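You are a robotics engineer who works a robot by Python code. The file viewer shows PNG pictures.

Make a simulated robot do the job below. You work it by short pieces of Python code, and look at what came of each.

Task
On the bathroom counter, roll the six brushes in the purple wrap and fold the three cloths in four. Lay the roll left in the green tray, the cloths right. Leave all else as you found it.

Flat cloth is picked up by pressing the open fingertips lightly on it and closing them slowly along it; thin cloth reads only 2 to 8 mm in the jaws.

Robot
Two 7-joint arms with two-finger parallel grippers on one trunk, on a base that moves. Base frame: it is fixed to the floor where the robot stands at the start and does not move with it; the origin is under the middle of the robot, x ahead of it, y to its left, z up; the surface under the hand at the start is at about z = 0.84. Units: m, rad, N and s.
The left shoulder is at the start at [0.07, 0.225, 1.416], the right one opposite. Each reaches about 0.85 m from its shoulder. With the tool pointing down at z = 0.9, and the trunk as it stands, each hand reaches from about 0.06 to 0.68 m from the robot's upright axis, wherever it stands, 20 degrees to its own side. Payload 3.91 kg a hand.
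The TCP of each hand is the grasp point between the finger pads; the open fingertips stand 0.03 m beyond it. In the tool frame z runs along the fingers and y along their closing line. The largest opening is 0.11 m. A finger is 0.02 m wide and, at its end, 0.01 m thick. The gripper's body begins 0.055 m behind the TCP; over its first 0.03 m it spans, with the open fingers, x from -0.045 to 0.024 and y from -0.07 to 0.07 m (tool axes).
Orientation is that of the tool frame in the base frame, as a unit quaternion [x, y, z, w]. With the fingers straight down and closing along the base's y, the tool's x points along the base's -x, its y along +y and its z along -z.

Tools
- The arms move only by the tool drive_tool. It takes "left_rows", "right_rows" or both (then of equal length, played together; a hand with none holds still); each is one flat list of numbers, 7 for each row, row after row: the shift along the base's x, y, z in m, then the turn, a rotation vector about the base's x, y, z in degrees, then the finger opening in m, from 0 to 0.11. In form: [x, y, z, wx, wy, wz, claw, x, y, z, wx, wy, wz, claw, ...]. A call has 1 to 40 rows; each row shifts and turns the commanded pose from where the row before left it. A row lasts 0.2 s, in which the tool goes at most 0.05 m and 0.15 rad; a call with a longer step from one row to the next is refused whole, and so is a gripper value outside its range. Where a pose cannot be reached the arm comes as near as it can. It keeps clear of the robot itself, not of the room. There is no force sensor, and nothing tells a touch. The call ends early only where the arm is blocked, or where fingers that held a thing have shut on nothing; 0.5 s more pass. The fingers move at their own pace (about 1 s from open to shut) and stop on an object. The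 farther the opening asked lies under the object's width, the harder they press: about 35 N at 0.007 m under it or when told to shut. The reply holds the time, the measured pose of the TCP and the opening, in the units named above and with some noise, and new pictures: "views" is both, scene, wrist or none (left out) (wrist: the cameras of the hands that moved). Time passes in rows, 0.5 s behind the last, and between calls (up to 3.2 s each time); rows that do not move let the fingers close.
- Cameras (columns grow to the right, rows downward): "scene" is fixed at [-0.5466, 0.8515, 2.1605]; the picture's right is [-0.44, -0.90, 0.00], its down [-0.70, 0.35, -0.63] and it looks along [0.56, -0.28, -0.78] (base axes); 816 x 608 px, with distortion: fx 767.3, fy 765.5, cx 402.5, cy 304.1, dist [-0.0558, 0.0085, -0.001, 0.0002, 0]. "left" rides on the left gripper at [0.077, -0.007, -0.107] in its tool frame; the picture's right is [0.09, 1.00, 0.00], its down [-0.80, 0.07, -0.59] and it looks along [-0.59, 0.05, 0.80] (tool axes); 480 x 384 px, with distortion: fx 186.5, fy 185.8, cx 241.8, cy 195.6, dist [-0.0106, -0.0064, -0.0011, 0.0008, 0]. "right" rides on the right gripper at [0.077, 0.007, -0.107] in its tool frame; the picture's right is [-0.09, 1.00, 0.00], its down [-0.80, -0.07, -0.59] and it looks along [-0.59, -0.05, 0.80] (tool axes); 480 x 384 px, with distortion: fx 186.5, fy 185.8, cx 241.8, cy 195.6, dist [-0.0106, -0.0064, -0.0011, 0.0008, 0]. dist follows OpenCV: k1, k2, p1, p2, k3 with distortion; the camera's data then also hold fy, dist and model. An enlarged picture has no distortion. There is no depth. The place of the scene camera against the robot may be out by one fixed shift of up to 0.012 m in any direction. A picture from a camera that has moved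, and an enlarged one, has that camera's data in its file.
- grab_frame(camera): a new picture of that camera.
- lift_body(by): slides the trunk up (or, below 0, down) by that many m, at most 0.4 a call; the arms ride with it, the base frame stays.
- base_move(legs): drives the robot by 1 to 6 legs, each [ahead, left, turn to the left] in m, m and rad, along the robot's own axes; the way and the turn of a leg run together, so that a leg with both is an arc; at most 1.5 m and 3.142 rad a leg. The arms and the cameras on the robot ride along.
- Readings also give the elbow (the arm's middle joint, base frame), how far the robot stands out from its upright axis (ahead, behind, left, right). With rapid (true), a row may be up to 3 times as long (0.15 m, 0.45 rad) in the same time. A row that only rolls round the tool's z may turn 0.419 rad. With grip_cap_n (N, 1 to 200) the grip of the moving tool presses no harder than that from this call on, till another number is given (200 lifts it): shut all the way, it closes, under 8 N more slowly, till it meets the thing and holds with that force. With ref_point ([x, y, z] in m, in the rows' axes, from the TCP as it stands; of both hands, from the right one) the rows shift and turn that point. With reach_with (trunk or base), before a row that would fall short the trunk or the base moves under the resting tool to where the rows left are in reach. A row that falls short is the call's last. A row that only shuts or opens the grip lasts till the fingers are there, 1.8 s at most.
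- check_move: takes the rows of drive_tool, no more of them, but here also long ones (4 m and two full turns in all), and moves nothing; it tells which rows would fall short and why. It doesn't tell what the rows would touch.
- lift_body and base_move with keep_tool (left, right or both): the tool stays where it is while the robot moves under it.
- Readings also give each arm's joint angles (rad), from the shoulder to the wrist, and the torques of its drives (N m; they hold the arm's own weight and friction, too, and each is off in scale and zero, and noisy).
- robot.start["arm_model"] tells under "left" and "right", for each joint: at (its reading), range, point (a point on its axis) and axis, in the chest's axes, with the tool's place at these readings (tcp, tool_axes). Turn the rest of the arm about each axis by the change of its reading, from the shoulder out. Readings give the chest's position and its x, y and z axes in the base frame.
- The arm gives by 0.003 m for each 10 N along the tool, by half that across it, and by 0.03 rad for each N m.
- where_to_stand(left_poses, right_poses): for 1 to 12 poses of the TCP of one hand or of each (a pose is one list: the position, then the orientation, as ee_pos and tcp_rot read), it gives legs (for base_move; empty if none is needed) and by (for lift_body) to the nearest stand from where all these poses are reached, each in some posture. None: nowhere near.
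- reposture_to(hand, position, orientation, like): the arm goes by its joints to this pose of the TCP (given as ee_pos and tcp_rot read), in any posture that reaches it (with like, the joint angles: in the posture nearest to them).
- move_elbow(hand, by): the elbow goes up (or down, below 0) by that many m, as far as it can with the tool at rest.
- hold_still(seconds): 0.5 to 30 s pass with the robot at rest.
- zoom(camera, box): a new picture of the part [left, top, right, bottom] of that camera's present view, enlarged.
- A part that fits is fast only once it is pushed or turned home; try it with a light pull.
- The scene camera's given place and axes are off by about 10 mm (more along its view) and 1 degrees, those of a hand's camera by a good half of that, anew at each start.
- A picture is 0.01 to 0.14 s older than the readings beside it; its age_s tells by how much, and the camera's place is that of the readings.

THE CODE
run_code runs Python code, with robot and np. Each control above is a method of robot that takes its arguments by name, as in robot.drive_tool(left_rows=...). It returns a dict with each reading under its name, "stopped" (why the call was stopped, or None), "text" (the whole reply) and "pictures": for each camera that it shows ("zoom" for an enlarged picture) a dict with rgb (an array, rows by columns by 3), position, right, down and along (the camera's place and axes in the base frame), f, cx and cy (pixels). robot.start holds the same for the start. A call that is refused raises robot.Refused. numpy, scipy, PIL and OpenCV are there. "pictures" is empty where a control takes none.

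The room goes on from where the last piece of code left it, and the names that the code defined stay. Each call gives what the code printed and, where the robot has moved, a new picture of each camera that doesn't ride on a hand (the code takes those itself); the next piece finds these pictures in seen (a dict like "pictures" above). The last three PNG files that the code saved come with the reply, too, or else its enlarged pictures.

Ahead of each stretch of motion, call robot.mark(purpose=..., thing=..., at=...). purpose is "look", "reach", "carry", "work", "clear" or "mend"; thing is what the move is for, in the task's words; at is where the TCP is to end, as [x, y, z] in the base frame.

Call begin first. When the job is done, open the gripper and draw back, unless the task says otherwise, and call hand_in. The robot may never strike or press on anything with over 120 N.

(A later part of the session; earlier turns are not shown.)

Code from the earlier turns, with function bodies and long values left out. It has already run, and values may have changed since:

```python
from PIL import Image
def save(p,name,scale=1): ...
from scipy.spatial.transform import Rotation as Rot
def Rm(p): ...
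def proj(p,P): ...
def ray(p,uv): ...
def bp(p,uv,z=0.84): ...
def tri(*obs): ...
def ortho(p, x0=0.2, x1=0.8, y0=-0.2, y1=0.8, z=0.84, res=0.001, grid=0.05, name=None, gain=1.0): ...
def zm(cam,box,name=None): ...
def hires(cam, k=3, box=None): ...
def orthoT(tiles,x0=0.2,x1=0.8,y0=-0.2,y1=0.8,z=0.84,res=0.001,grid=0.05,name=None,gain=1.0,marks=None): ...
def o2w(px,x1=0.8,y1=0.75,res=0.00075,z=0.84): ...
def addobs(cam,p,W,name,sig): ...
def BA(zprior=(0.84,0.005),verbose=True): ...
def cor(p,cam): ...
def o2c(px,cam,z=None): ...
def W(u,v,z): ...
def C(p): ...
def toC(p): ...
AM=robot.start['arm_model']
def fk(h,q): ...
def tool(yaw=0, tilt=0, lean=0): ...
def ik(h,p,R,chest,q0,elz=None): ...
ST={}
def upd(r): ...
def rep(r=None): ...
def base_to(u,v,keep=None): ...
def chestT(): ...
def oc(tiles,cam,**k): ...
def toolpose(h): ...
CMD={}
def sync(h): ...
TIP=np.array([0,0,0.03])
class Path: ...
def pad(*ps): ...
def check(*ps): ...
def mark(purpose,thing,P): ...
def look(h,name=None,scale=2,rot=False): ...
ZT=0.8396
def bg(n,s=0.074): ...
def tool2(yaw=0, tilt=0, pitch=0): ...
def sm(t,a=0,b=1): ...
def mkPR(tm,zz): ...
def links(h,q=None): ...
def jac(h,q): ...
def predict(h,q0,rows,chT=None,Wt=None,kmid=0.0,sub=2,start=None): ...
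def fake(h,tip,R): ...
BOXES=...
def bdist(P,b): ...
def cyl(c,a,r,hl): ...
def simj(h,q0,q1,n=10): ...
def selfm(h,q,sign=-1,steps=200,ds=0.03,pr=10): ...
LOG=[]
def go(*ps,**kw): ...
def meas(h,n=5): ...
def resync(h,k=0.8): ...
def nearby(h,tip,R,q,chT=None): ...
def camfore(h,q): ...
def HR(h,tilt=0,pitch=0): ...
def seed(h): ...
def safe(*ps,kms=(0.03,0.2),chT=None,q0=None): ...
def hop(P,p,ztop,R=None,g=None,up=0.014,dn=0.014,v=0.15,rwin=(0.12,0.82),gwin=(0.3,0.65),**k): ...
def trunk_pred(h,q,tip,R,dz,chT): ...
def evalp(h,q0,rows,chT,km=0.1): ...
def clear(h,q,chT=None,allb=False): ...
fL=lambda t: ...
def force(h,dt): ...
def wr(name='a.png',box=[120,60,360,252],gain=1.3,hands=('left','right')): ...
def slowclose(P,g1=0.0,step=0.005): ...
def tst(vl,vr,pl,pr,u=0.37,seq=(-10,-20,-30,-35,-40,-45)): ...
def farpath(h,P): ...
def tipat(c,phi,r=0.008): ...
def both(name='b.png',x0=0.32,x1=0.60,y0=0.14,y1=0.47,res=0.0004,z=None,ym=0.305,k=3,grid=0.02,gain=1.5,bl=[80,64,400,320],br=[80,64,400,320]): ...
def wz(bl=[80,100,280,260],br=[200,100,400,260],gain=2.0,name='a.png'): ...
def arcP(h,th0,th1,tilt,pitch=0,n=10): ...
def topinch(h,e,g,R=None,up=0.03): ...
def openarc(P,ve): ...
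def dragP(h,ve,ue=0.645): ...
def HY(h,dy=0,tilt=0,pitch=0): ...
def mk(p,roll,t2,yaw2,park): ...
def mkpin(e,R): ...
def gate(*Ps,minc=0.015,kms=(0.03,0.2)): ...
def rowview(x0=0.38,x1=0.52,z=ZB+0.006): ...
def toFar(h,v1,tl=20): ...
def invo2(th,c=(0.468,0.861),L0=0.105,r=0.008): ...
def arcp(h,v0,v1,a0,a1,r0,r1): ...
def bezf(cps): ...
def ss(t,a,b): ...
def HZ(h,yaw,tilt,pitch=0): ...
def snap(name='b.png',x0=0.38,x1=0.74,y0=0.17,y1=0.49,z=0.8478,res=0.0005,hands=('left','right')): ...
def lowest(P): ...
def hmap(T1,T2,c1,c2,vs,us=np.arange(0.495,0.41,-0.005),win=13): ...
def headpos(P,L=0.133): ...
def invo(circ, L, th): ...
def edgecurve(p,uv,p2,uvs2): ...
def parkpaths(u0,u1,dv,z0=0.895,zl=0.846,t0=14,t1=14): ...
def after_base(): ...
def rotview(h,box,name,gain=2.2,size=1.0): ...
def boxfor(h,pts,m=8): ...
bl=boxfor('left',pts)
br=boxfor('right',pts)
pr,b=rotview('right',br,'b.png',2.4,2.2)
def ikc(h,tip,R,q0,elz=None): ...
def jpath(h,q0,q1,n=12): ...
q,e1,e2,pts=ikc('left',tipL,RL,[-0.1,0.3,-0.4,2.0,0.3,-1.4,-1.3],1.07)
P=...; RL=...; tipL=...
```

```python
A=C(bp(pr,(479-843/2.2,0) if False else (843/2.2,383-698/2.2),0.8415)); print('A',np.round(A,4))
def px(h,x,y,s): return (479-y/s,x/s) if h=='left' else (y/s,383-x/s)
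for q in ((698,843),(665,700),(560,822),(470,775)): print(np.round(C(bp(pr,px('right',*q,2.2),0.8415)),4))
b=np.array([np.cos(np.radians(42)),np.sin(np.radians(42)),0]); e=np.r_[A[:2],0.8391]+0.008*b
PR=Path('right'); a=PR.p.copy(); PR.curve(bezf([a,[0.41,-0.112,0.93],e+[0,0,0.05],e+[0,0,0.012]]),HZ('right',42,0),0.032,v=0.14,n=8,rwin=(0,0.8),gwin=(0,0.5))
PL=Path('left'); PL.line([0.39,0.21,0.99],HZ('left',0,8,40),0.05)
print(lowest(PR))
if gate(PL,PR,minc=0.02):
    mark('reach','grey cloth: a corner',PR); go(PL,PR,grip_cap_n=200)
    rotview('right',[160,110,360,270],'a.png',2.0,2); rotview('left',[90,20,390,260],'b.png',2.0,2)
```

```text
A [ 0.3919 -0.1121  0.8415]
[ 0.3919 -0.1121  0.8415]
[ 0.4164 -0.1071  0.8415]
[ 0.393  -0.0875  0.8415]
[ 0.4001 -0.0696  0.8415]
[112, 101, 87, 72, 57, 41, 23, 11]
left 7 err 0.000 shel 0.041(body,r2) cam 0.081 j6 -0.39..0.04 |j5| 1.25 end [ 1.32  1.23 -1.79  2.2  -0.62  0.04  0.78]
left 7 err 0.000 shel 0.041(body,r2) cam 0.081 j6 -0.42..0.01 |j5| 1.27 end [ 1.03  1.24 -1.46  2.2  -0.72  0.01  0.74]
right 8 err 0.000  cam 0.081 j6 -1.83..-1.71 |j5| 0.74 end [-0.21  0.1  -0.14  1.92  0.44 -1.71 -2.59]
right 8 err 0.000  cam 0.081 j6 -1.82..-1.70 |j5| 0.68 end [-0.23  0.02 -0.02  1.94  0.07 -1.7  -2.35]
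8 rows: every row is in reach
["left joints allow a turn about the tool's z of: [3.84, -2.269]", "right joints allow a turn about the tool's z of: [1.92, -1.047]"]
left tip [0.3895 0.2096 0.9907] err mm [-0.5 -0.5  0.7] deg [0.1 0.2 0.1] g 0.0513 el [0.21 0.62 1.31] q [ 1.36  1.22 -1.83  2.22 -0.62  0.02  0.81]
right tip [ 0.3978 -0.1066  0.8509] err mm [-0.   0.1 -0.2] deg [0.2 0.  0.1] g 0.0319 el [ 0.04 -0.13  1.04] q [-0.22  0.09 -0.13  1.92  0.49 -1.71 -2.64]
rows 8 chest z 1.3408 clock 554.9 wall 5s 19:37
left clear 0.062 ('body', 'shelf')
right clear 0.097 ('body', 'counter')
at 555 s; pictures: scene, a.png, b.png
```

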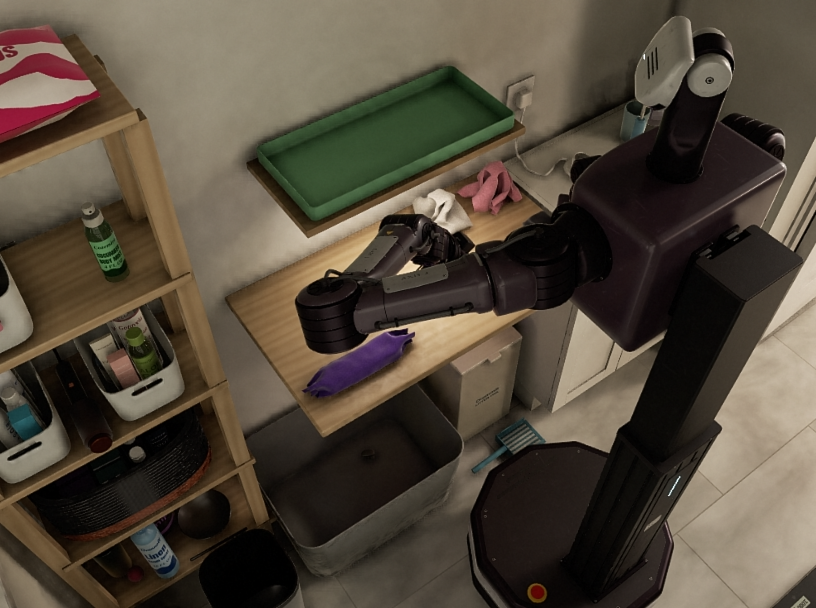

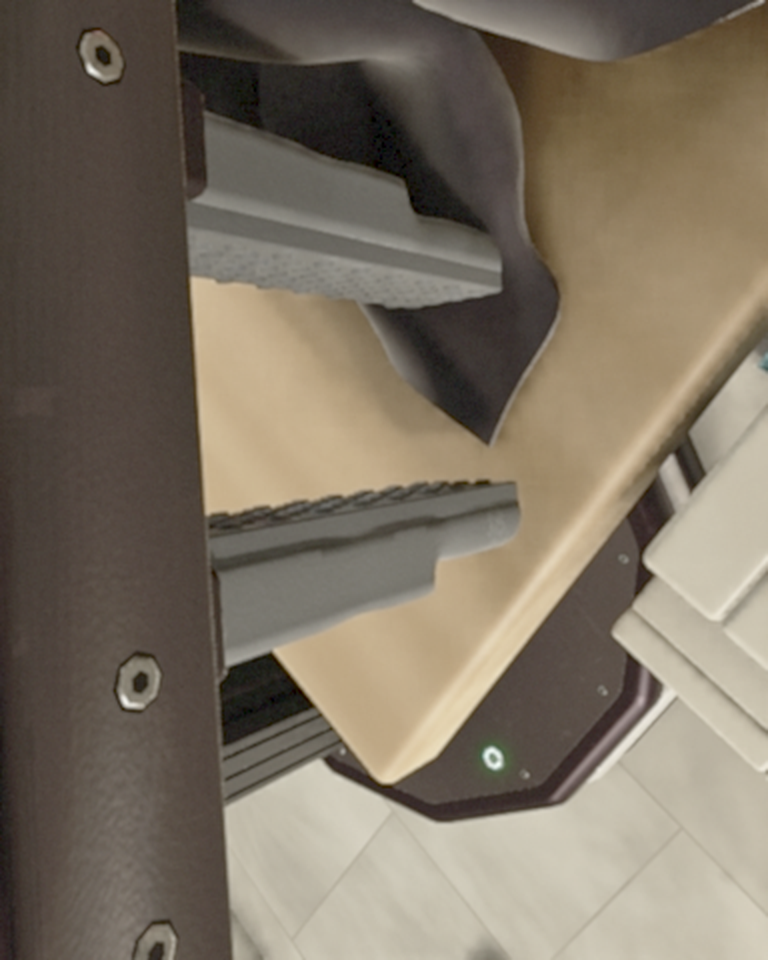

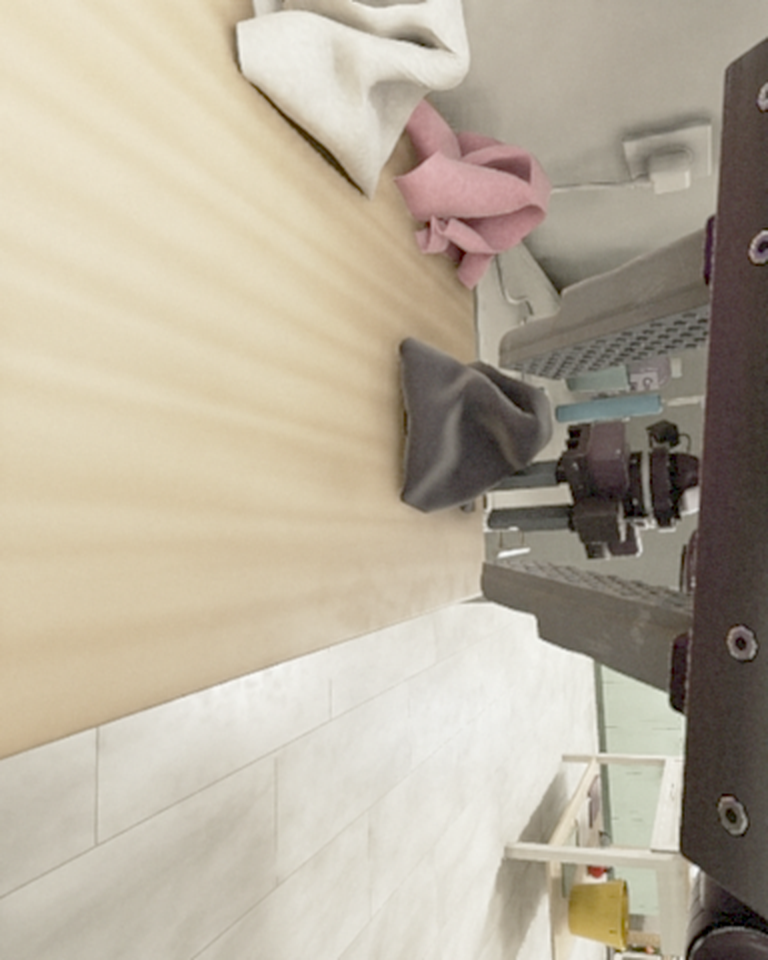

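```python
PR=Path('right'); PR.line(PR.p+[0,0,-0.012],v=0.05,n=2); go(PR,grip_cap_n=200)
PR=Path('right'); PR.grip(0.0); go(PR,grip_cap_n=20)
if ST['right_grip_width']>0.001:
    PR=Path('right'); a=PR.p.copy()
    PR.curve(bezf([a,a+[0.005,0.01,0.10],[0.42,-0.05,1.08],[0.41,-0.015,1.17]]),HZ('right',0,18,35),v=0.16,n=12,rwin=(0.15,1))
    if gate(PR,minc=0.02):
        mark('work','grey cloth: lift it to hang open',PR); go(PR,grip_cap_n=20)
        upd(robot.hold_still(seconds=0.8))
        p=cor(zm('left',[90,60,390,300]),'left'); Image.fromarray((255*(np.rot90(p['rgb'],2)/255.)**(1/1.5)).astype(np.uint8)[::-1,::-1]).resize((1080,864),Image.LANCZOS).save('a.png')
        rotview('right',[90,40,390,280],'b.png',1.8,2); zm('scene',[430,130,620,300],'c.png')
```

```text
["right joints allow a turn about the tool's z of: [2.094, -1.222]"]
right tip [ 0.3984 -0.1061  0.8421] err mm [0.4 0.5 3. ] deg [ 0.3 -0.2  0.1] g 0.0317 el [ 0.04 -0.12  1.04] q [-0.22  0.08 -0.12  1.9   0.48 -1.68 -2.65]
rows 3 chest z 1.3409 clock 556.0 wall 3s 19:38
right clear 0.088 ('body', 'counter')
["right joints allow a turn about the tool's z of: [2.094, -1.222]"]
right tip [ 0.3989 -0.1057  0.8421] err mm [0.7 1.  3. ] deg [ 0.2 -0.6  0.3] g 0.0 el [ 0.04 -0.12  1.04] q [-0.22  0.08 -0.12  1.91  0.48 -1.67 -2.65]
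rows 1 chest z 1.3408 clock 561.1 wall 15s 19:38
right clear 0.087 ('body', 'counter')
at 561 s; pictures: scene
```

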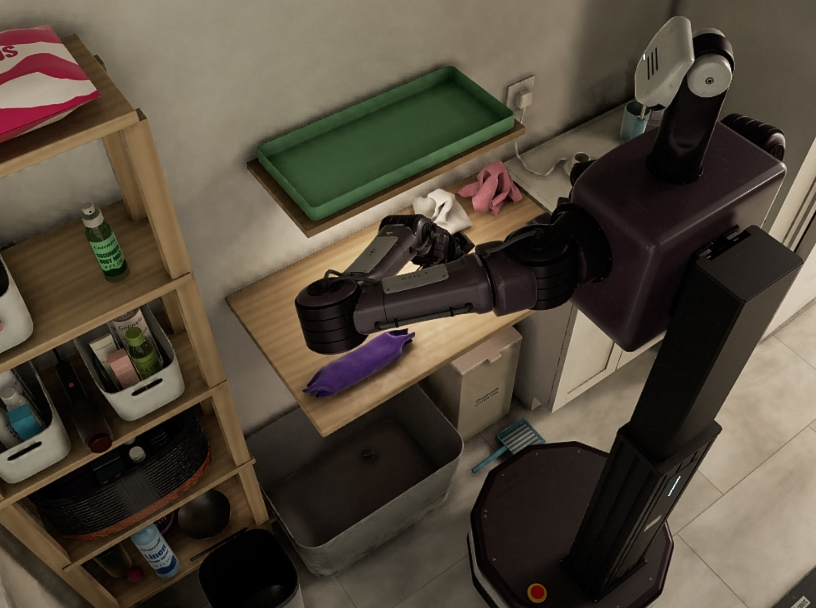

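```python
rotview('right',[160,110,360,270],'a.png',2.0,2); rotview('left',[200,170,290,242],'b.png',2.0,2)
```

```text
at 561 s; pictures: a.png, b.png
```

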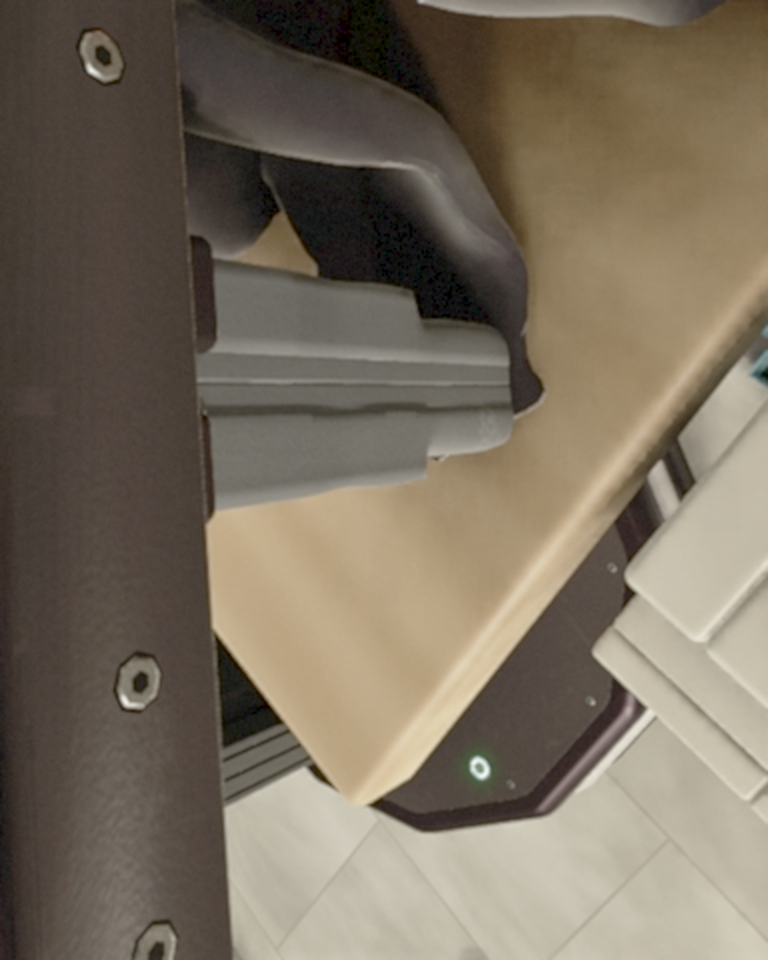

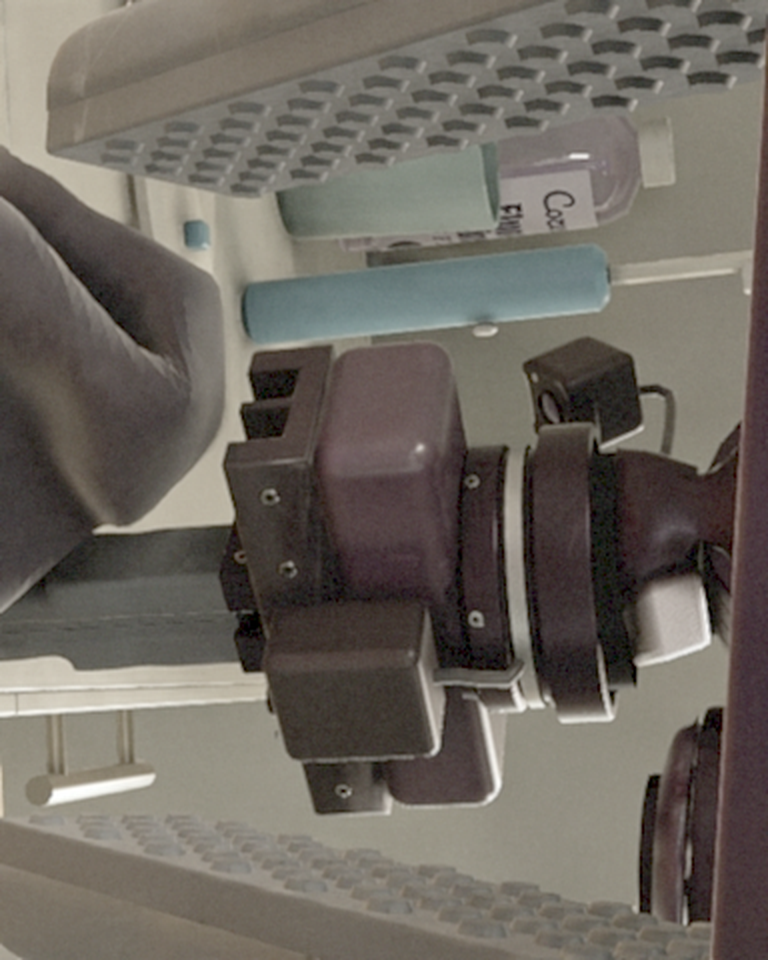

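```python
import inspect
rep()
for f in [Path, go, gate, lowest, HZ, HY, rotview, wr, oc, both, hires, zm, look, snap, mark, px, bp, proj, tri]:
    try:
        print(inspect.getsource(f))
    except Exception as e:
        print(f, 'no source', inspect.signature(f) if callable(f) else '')
```

```text
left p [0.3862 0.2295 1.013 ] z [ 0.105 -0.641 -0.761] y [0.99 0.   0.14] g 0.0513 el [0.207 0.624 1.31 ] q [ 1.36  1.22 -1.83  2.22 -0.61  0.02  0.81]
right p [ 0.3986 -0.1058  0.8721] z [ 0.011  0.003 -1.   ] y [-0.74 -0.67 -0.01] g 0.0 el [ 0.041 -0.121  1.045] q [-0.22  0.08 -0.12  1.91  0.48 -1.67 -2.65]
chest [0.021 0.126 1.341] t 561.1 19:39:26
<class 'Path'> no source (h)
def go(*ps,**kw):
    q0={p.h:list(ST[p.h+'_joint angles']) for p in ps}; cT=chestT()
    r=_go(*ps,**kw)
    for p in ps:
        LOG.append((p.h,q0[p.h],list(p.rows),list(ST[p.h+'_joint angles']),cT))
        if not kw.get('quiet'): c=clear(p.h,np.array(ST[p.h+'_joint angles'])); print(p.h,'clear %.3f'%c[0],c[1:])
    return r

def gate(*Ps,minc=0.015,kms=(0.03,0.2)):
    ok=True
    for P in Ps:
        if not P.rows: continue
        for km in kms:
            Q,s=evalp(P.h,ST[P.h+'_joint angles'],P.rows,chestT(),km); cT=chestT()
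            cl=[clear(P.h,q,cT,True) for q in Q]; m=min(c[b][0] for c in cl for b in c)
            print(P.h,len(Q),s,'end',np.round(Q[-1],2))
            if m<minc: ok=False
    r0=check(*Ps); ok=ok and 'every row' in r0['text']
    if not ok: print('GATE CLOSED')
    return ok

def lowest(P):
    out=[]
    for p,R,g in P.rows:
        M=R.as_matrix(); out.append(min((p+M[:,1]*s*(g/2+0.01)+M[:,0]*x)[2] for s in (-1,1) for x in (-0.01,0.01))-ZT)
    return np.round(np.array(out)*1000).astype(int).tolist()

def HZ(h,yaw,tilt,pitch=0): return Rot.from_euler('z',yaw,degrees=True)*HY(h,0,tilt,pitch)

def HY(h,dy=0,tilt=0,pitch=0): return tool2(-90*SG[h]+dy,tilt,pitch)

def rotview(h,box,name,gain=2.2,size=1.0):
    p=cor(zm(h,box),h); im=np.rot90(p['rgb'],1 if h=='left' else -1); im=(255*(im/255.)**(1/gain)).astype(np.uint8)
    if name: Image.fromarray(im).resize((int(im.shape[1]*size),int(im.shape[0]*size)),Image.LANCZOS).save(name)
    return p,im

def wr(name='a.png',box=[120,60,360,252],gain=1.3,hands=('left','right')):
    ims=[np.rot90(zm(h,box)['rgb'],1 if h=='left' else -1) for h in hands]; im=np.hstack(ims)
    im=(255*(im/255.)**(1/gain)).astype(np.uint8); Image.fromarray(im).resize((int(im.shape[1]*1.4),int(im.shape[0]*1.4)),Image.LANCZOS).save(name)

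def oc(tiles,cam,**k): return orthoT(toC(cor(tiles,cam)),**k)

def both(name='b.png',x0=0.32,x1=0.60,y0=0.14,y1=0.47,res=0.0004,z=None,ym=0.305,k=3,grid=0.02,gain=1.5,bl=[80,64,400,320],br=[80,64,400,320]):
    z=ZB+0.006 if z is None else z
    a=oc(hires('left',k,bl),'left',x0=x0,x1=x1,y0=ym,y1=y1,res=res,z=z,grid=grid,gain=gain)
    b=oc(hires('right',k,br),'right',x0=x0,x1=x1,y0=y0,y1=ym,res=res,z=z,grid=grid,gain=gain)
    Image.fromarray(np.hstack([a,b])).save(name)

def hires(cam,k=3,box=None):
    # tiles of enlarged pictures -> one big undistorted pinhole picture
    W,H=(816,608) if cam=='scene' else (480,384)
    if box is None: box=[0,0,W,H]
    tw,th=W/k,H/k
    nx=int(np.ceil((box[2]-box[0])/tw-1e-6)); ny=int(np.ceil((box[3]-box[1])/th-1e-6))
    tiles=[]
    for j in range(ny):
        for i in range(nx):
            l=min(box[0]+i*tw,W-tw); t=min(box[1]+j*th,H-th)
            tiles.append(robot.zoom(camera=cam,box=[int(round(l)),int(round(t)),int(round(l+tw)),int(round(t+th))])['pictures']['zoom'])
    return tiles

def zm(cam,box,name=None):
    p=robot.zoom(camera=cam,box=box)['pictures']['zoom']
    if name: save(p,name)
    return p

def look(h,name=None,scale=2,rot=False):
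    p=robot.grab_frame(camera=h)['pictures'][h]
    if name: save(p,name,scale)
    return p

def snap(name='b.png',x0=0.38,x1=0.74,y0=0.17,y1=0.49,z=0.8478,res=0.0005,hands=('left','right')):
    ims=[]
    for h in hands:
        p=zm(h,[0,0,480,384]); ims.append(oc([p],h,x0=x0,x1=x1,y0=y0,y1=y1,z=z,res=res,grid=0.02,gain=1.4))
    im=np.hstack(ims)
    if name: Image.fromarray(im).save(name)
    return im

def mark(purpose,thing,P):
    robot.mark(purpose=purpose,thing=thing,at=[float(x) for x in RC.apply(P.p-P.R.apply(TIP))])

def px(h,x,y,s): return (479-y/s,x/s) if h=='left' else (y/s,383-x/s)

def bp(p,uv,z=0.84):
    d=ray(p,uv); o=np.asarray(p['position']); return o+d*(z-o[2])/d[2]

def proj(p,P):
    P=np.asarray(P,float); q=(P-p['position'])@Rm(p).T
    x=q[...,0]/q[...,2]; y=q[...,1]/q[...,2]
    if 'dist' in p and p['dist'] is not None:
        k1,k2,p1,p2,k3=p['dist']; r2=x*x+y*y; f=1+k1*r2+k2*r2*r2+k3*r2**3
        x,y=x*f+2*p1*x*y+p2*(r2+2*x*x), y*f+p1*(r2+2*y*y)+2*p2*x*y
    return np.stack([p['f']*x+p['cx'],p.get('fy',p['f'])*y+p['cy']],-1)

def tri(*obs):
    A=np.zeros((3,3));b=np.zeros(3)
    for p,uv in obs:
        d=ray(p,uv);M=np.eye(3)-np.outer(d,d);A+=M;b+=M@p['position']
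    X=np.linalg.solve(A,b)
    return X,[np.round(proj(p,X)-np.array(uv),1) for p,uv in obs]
at 561 s; pictures: none, as the robot has not moved
```

```python
look('scene','a.png',scale=1.5)
pl,_=rotview('left',[0,0,480,384],'b.png',size=2)
pr,_=rotview('right',[0,0,480,384],'c.png',size=2)
```

```text
at 561 s; pictures: a.png, b.png, c.png
```

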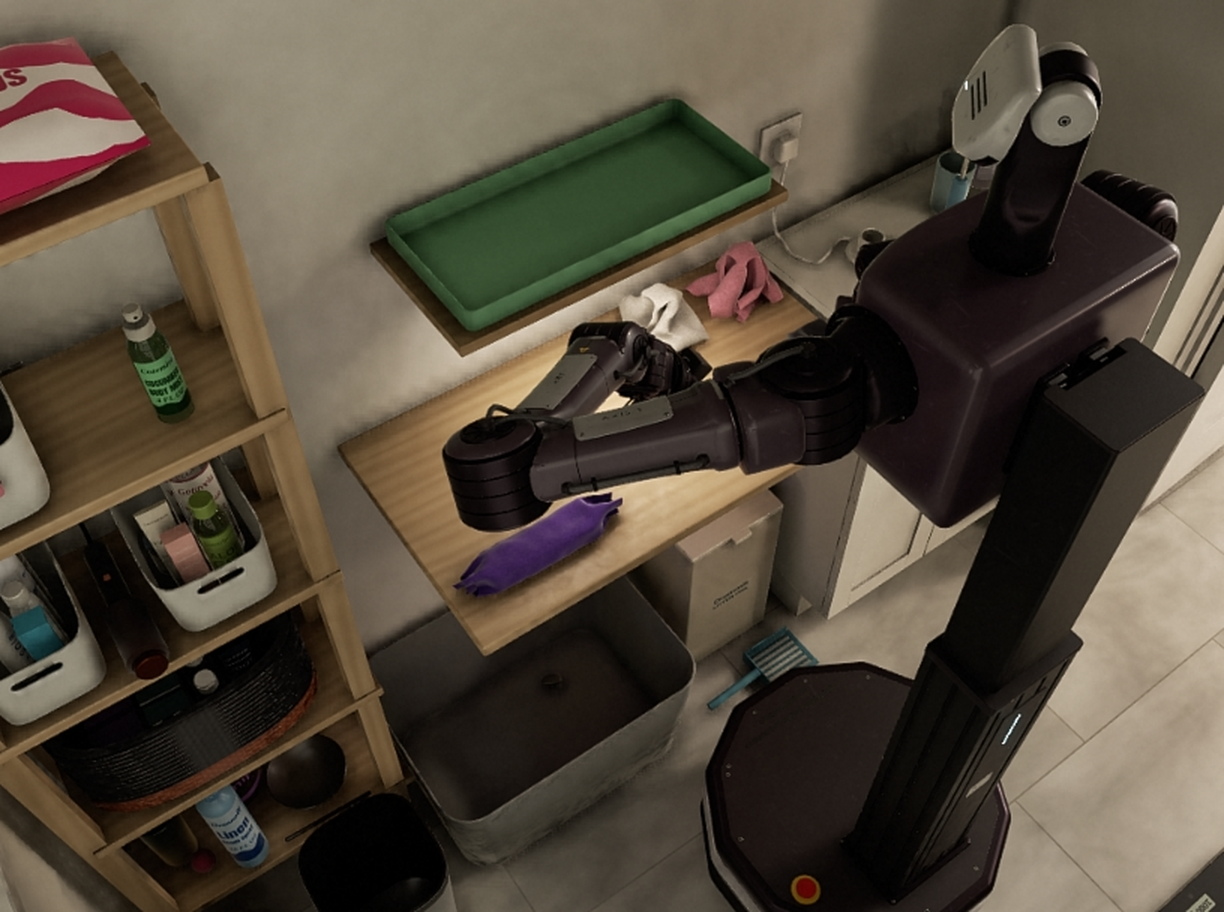

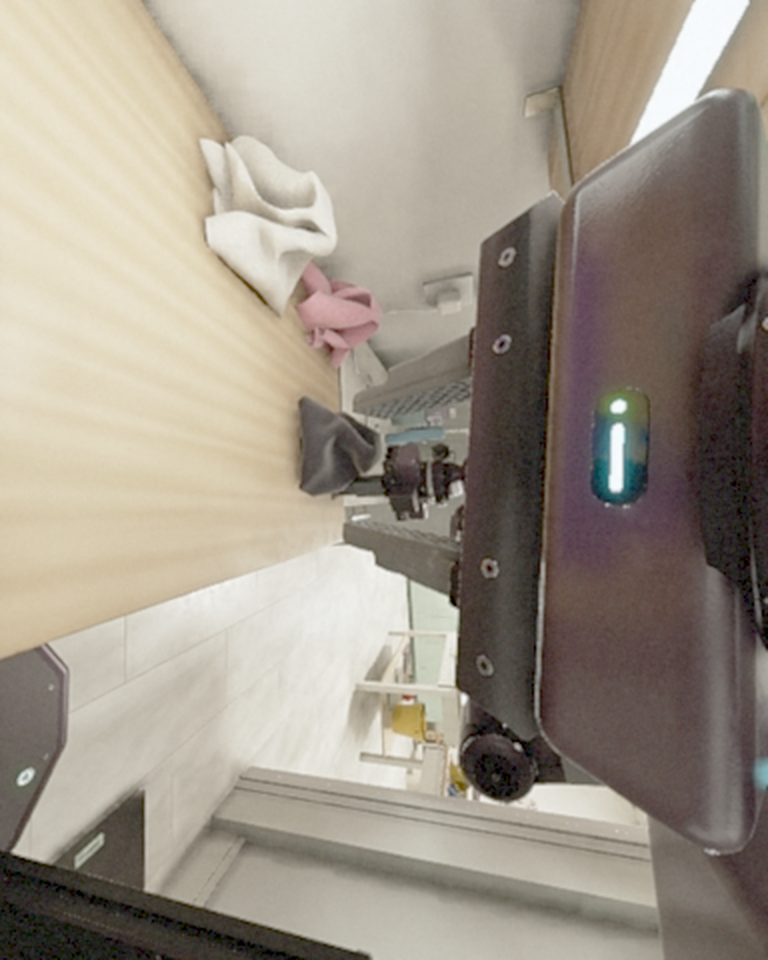

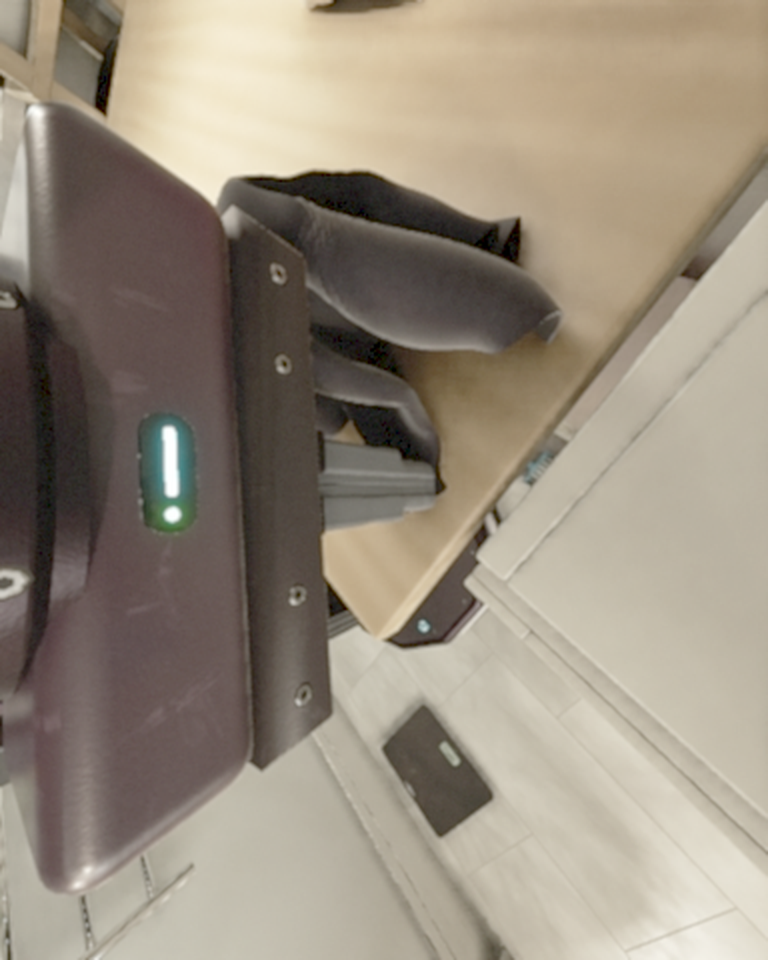

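```python
pr,imr=rotview('right',[150,145,270,241],'a.png',size=2,gain=2.0)
pl,iml=rotview('left',[190,130,290,210],'b.png',size=2,gain=2.0)
print(pr['position'],C(pr['position']),C(pl['position']))
print(CMD['right'][0],CMD['right'][1].as_matrix().round(2))
Image.fromarray(oc(hires('right',3,[80,100,330,330]),'right',x0=0.34,x1=0.56,y0=-0.16,y1=0.06,z=ZT+0.003,res=0.0003,grid=0.02,gain=2.0)).save('c.png')
```

```text
[ 0.4654771  -0.10318248  0.98144117] [ 0.44598313 -0.16856633  0.98144117] [0.37312142 0.36297957 1.03945674]
[ 0.39788428 -0.10678983  0.8691    ] [[ 0.67 -0.74  0.  ]
 [-0.74 -0.67  0.  ]
 [-0.   -0.   -1.  ]]
at 561 s; pictures: a.png, b.png, c.png
```

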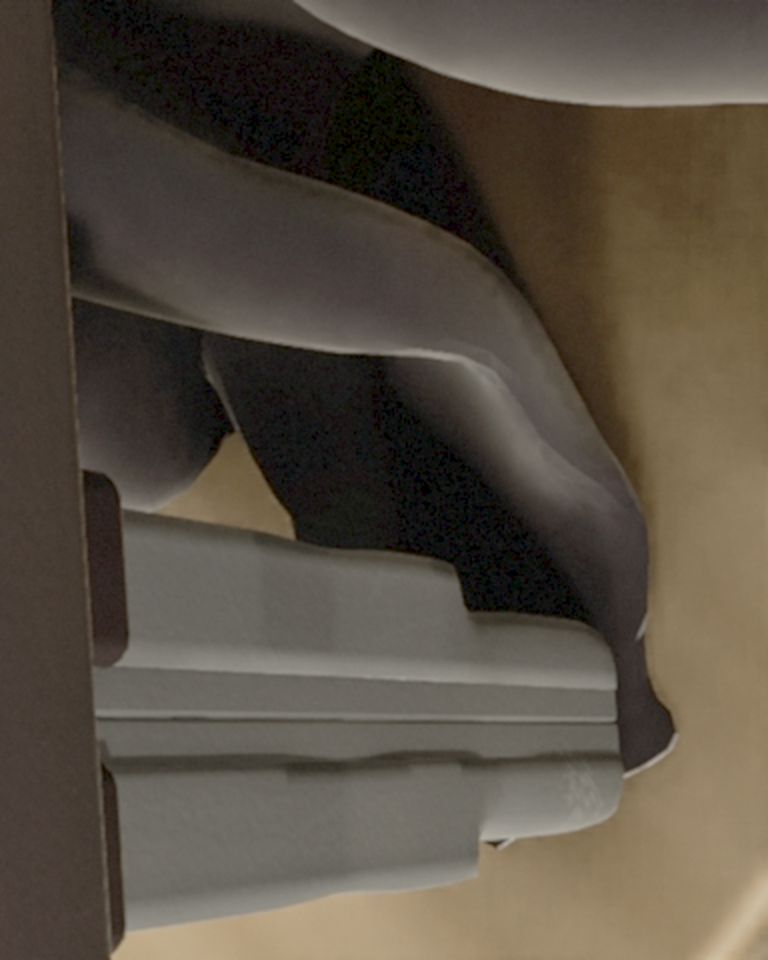

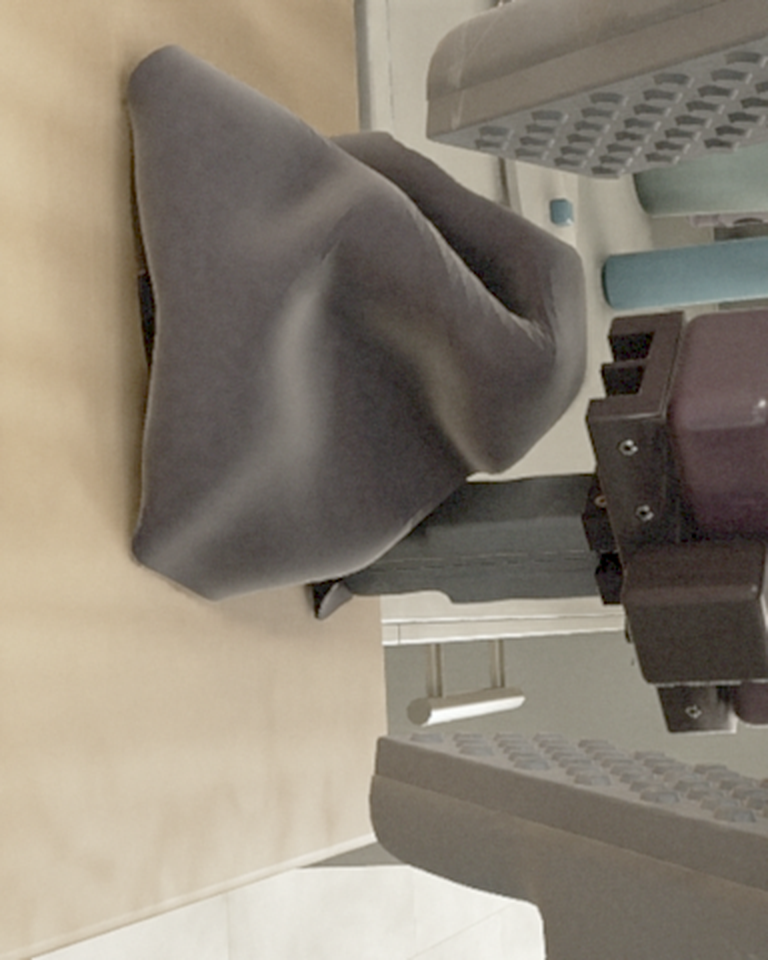

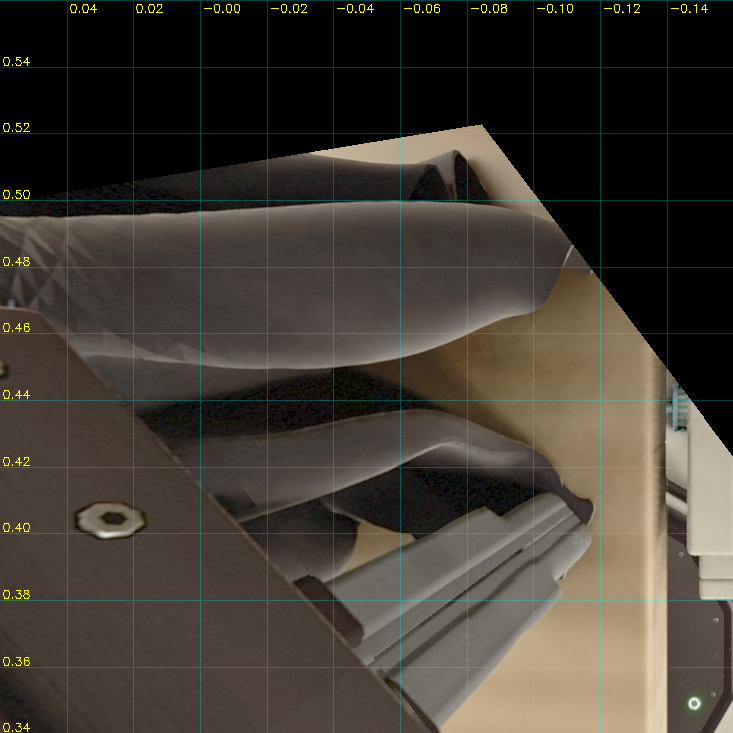

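```python
X,e=tri((pr,px('right',500,848,2)),(pl,px('left',320,617,2))); print(C(X),e)
for q in [(500,848),(676,738),(640,635),(295,535),(205,345)]:
    print(q,C(bp(pr,px('right',*q,2),ZT+0.0025)))
print(BOXES)
print(ST['right_joint torques'] if 'right_joint torques' in ST else list(ST.keys()))
```

```text
[ 0.38092153 -0.10464468  0.83185123] [array([4.3, 2.7]), array([ 1.9, -0.8])]
(500, 848) [ 0.38656675 -0.1090037   0.8421    ]
(676, 738) [ 0.40859897 -0.11814122  0.8421    ]
(640, 635) [ 0.41461095 -0.10857006  0.8421    ]
(295, 535) [ 0.39821697 -0.06389556  0.8421    ]
(205, 345) [ 0.40946659 -0.03681287  0.8421    ]
{'shelf': ([0.498, -0.005, 1.148], [0.76, 0.516, 1.205]), 'wall': ([0.737, -2, 0], [1.0, 2, 3]), 'rack': ([0.48, 0.72, 0], [0.8, 1.5, 1.7]), 'counter': ([0.314, -0.135, 0.81], [0.76, 0.632, 0.8396]), 'vanity': ([0.39, -0.9, 0], [0.8, -0.14, 0.8])}
[4.06, 0.61, 1.18, 5.98, -0.01, -0.42, 0.14]
at 561 s; pictures: none, as the robot has not moved
```

```python
P=Path('right'); p0=P.p.copy(); d=np.array([np.cos(np.radians(42)),np.sin(np.radians(42)),0])
P._add(p0+[0,0,0.001],HZ('right',42,3),0.034)
P._add(p0+d*0.006+[0,0,0.002],HZ('right',42,4),0.034)
P._add(p0+d*0.013+[0,0,0.002],HZ('right',42,4),0.034)
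P._add(p0+d*0.017+[0,0,0.002],HZ('right',42,3),0.034)
P._add(p0+d*0.017+[0,0,0.0003],HZ('right',42,0.5),0.034)
print(lowest(P))
mark('mend','grey cloth: its corner',P)
go(P,grip_cap_n=200)
pr,imr=rotview('right',[150,135,290,247],'a.png',size=2,gain=2.0)
pl,iml=rotview('left',[190,130,290,210],'b.png',size=1.5,gain=2.0)
```

```text
[-1, 0, 0, 0, 0]
["right joints allow a turn about the tool's z of: [2.094, -1.396]"]
right tip [ 0.4105 -0.095   0.8422] err mm [-0.   0.4  2.8] deg [0.  0.1 0. ] g 0.0339 el [ 0.05 -0.12  1.04] q [-0.18  0.06 -0.12  1.87  0.39 -1.68 -2.56]
rows 5 chest z 1.3403 clock 562.5 wall 5s 19:42
right clear 0.087 ('body', 'counter')
at 563 s; pictures: scene, a.png, b.png
```

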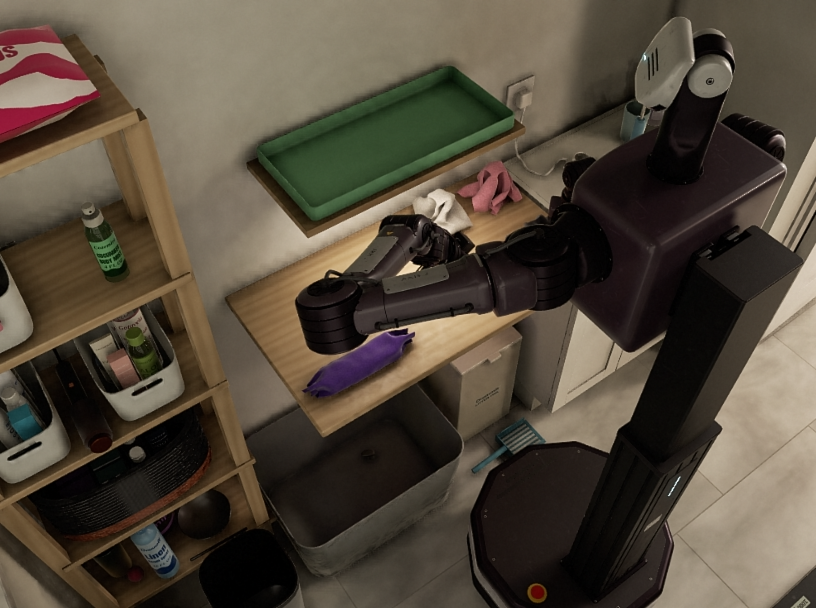

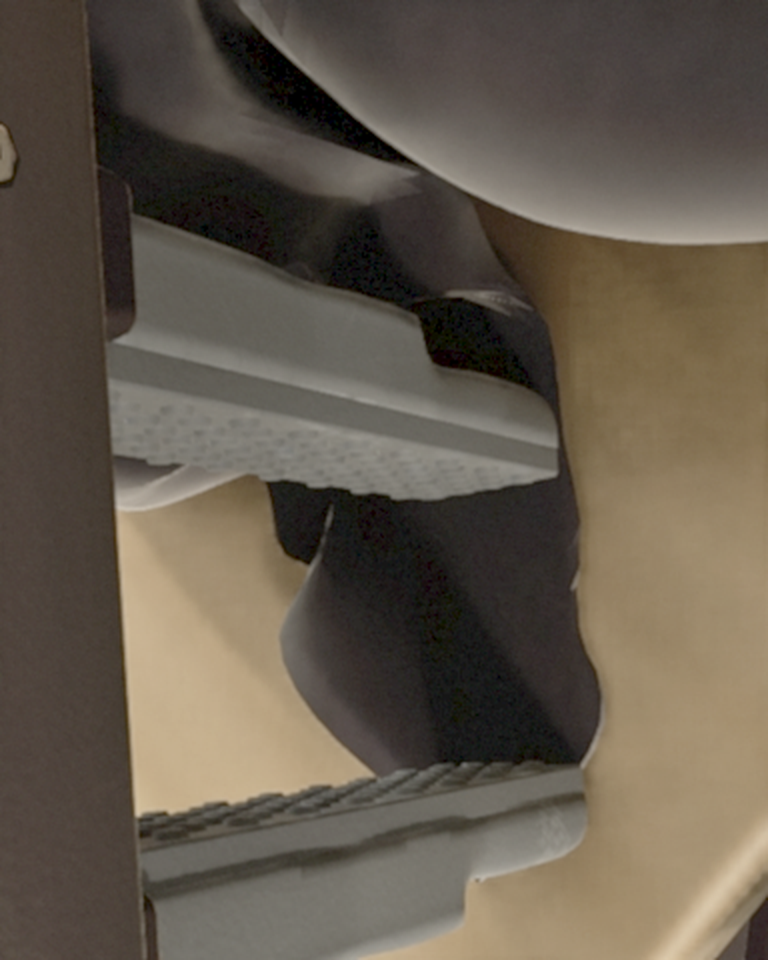

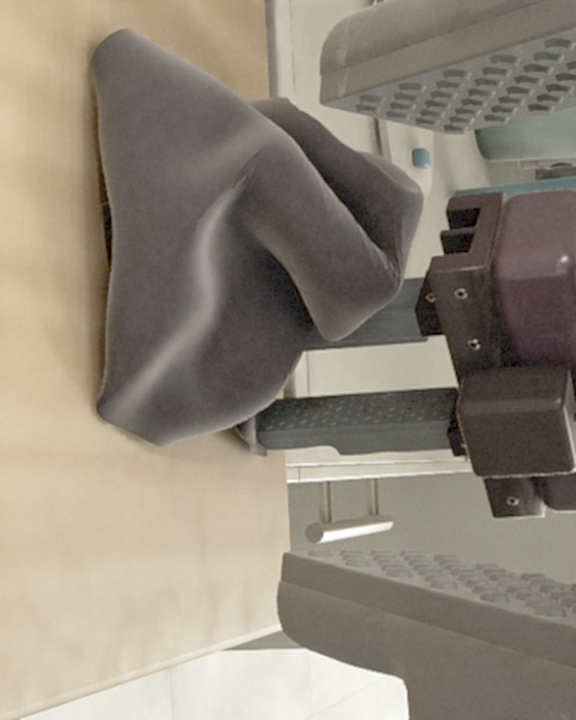

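```python
P=Path('right'); P.grip(0.0)
mark('reach','grey cloth: its corner',P)
go(P,grip_cap_n=20)
pr,imr=rotview('right',[150,135,290,247],'a.png',size=2,gain=2.0)
pl,iml=rotview('left',[190,130,290,210],'b.png',size=1.5,gain=2.0)
```

```text
["right joints allow a turn about the tool's z of: [2.094, -1.396]"]
right tip [ 0.4113 -0.0948  0.8424] err mm [0.5 0.6 3. ] deg [ 0.  -0.5  0.2] g 0.0 el [ 0.05 -0.12  1.04] q [-0.19  0.06 -0.12  1.88  0.38 -1.67 -2.56]
rows 1 chest z 1.3403 clock 564.3 wall 8s 19:42
right clear 0.087 ('body', 'counter')
at 564 s; pictures: scene, a.png, b.png
```

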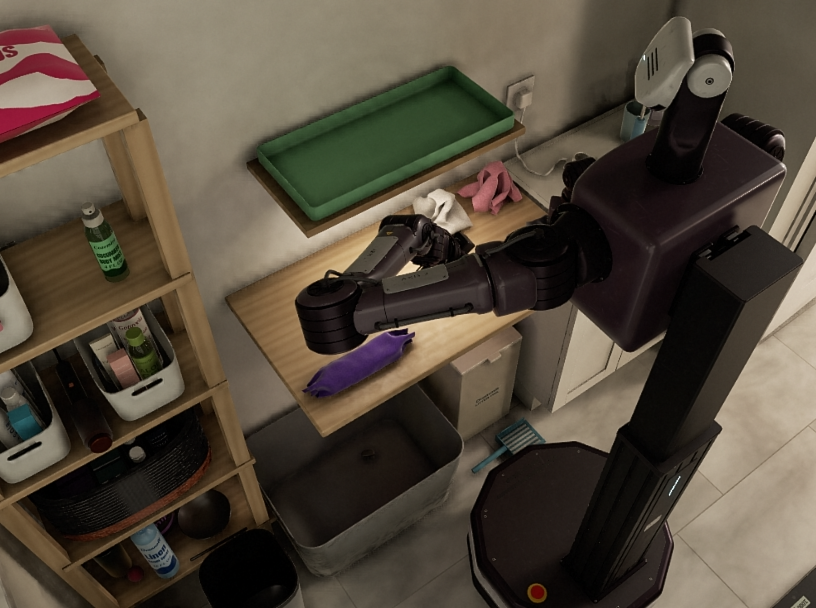

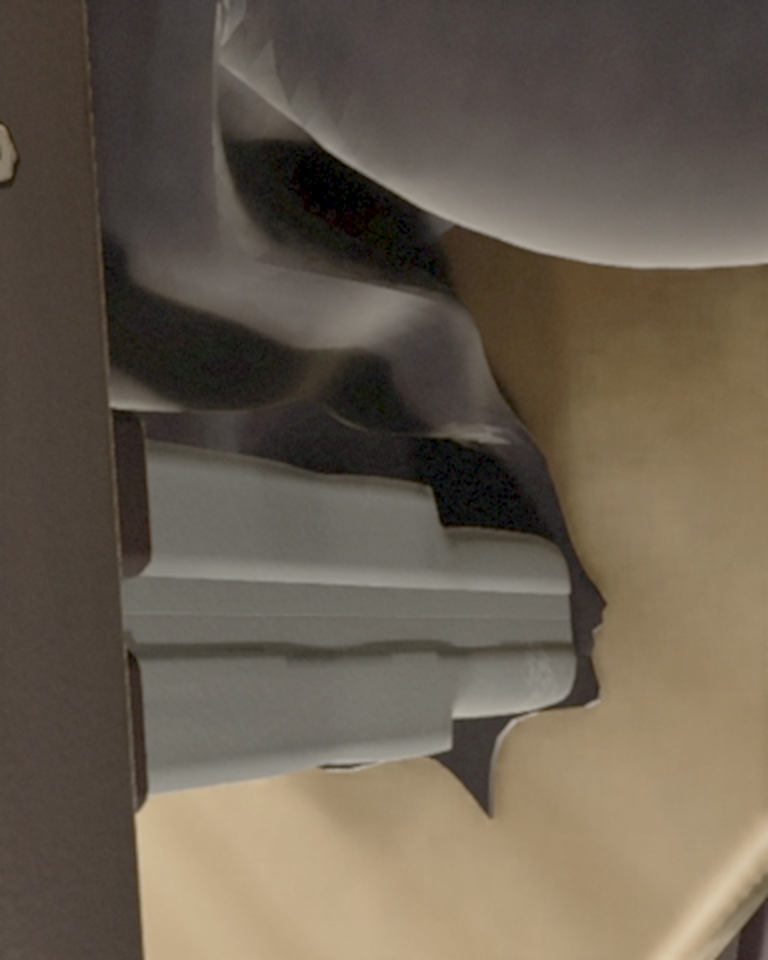

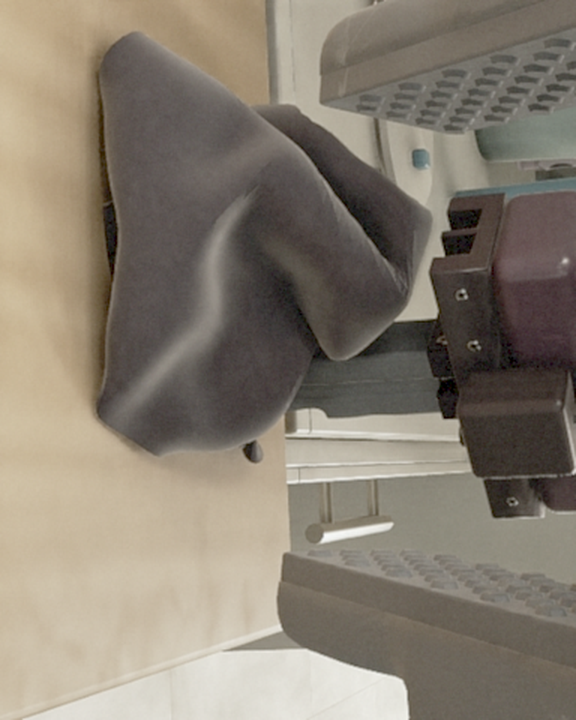

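```python
for q in [(490,818),(598,700),(605,605),(320,768),(510,440)]:
    print(q,C(bp(pr,px('right',*q,2),ZT+0.0025)))
pr2,imr=rotview('right',[205,140,275,196],'a.png',size=2,gain=2.4)
print(ST['right_grip_width'])
print([ (l[0],len(l[2])) for l in LOG[-5:]])
import pprint
print([k for k in ST.keys()])
```

```text
(490, 818) [ 0.39192054 -0.10721058  0.8421    ]
(598, 700) [ 0.41303532 -0.10967159  0.8421    ]
(605, 605) [ 0.42257662 -0.1035107   0.8421    ]
(320, 768) [ 0.37917315 -0.0828341   0.8421    ]
(510, 440) [ 0.43133859 -0.08060604  0.8421    ]
0.0
[('right', 8), ('right', 3), ('right', 1), ('right', 5), ('right', 1)]
['stopped', 'clock', 'left_ee_pos', 'left_tcp_rot', 'left_grip_width', 'left_joint angles', 'left_joint torques', 'left_elbow', 'right_ee_pos', 'right_tcp_rot', 'right_grip_width', 'right_joint angles', 'right_joint torques', 'right_elbow', 'trunk travel left (down, up)', 'robot x, y, heading', 'stands out', 'chest position', 'chest axes', 'arm_model', 'cut short', "left joints allow a turn about the tool's z of", "right joints allow a turn about the tool's z of", 'stopped in row 5 (left hand)', 'left hand out of reach, approached as far as the arm can', 'stopped in row 9 (right hand)']
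at 564 s; pictures: a.png
```

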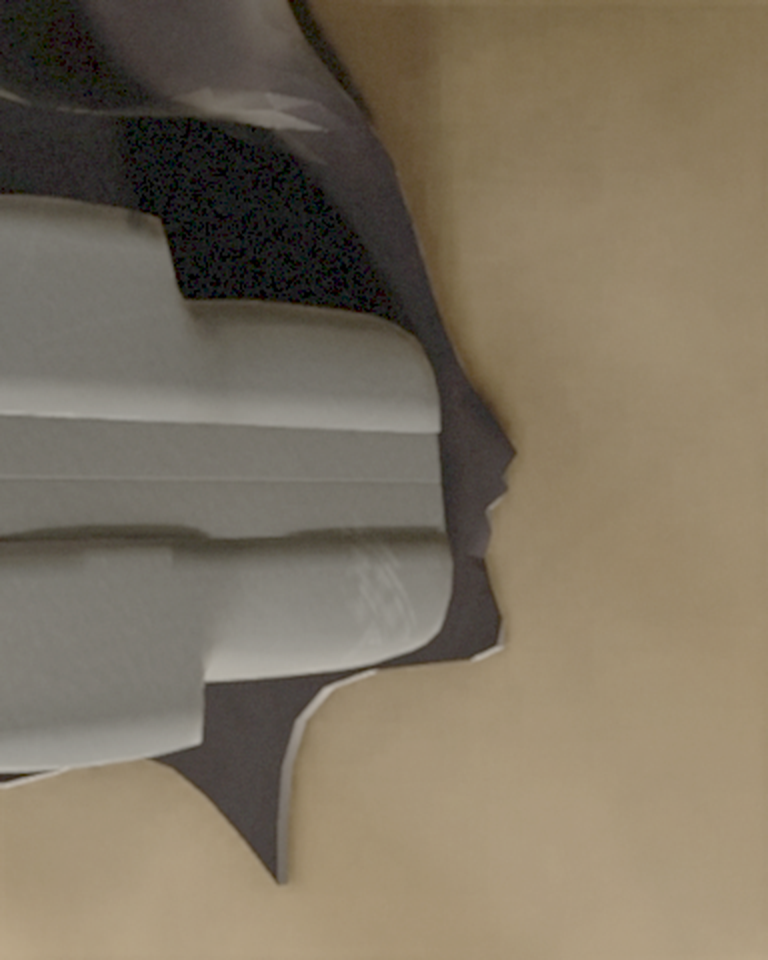

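```python
P=Path('right'); P.by([0,0,0.018],v=0.06)
mark('work','grey cloth: lift its corner',P)
go(P)
pr,imr=rotview('right',[150,135,290,247],'a.png',size=2,gain=2.0)
pl,iml=rotview('left',[190,130,290,210],'b.png',size=1.5,gain=2.0)
```

```text
["right joints allow a turn about the tool's z of: [1.92, -1.047]"]
right tip [ 0.4109 -0.0951  0.8573] err mm [ 0.3  0.4 -0.1] deg [-0.1 -0.1  0.2] g 0.0 el [ 0.05 -0.12  1.04] q [-0.18  0.08 -0.13  1.92  0.38 -1.72 -2.54]
rows 3 chest z 1.3403 clock 565.3 wall 3s 19:43
right clear 0.088 ('j6', 'shelf')
at 565 s; pictures: scene, a.png, b.png
```

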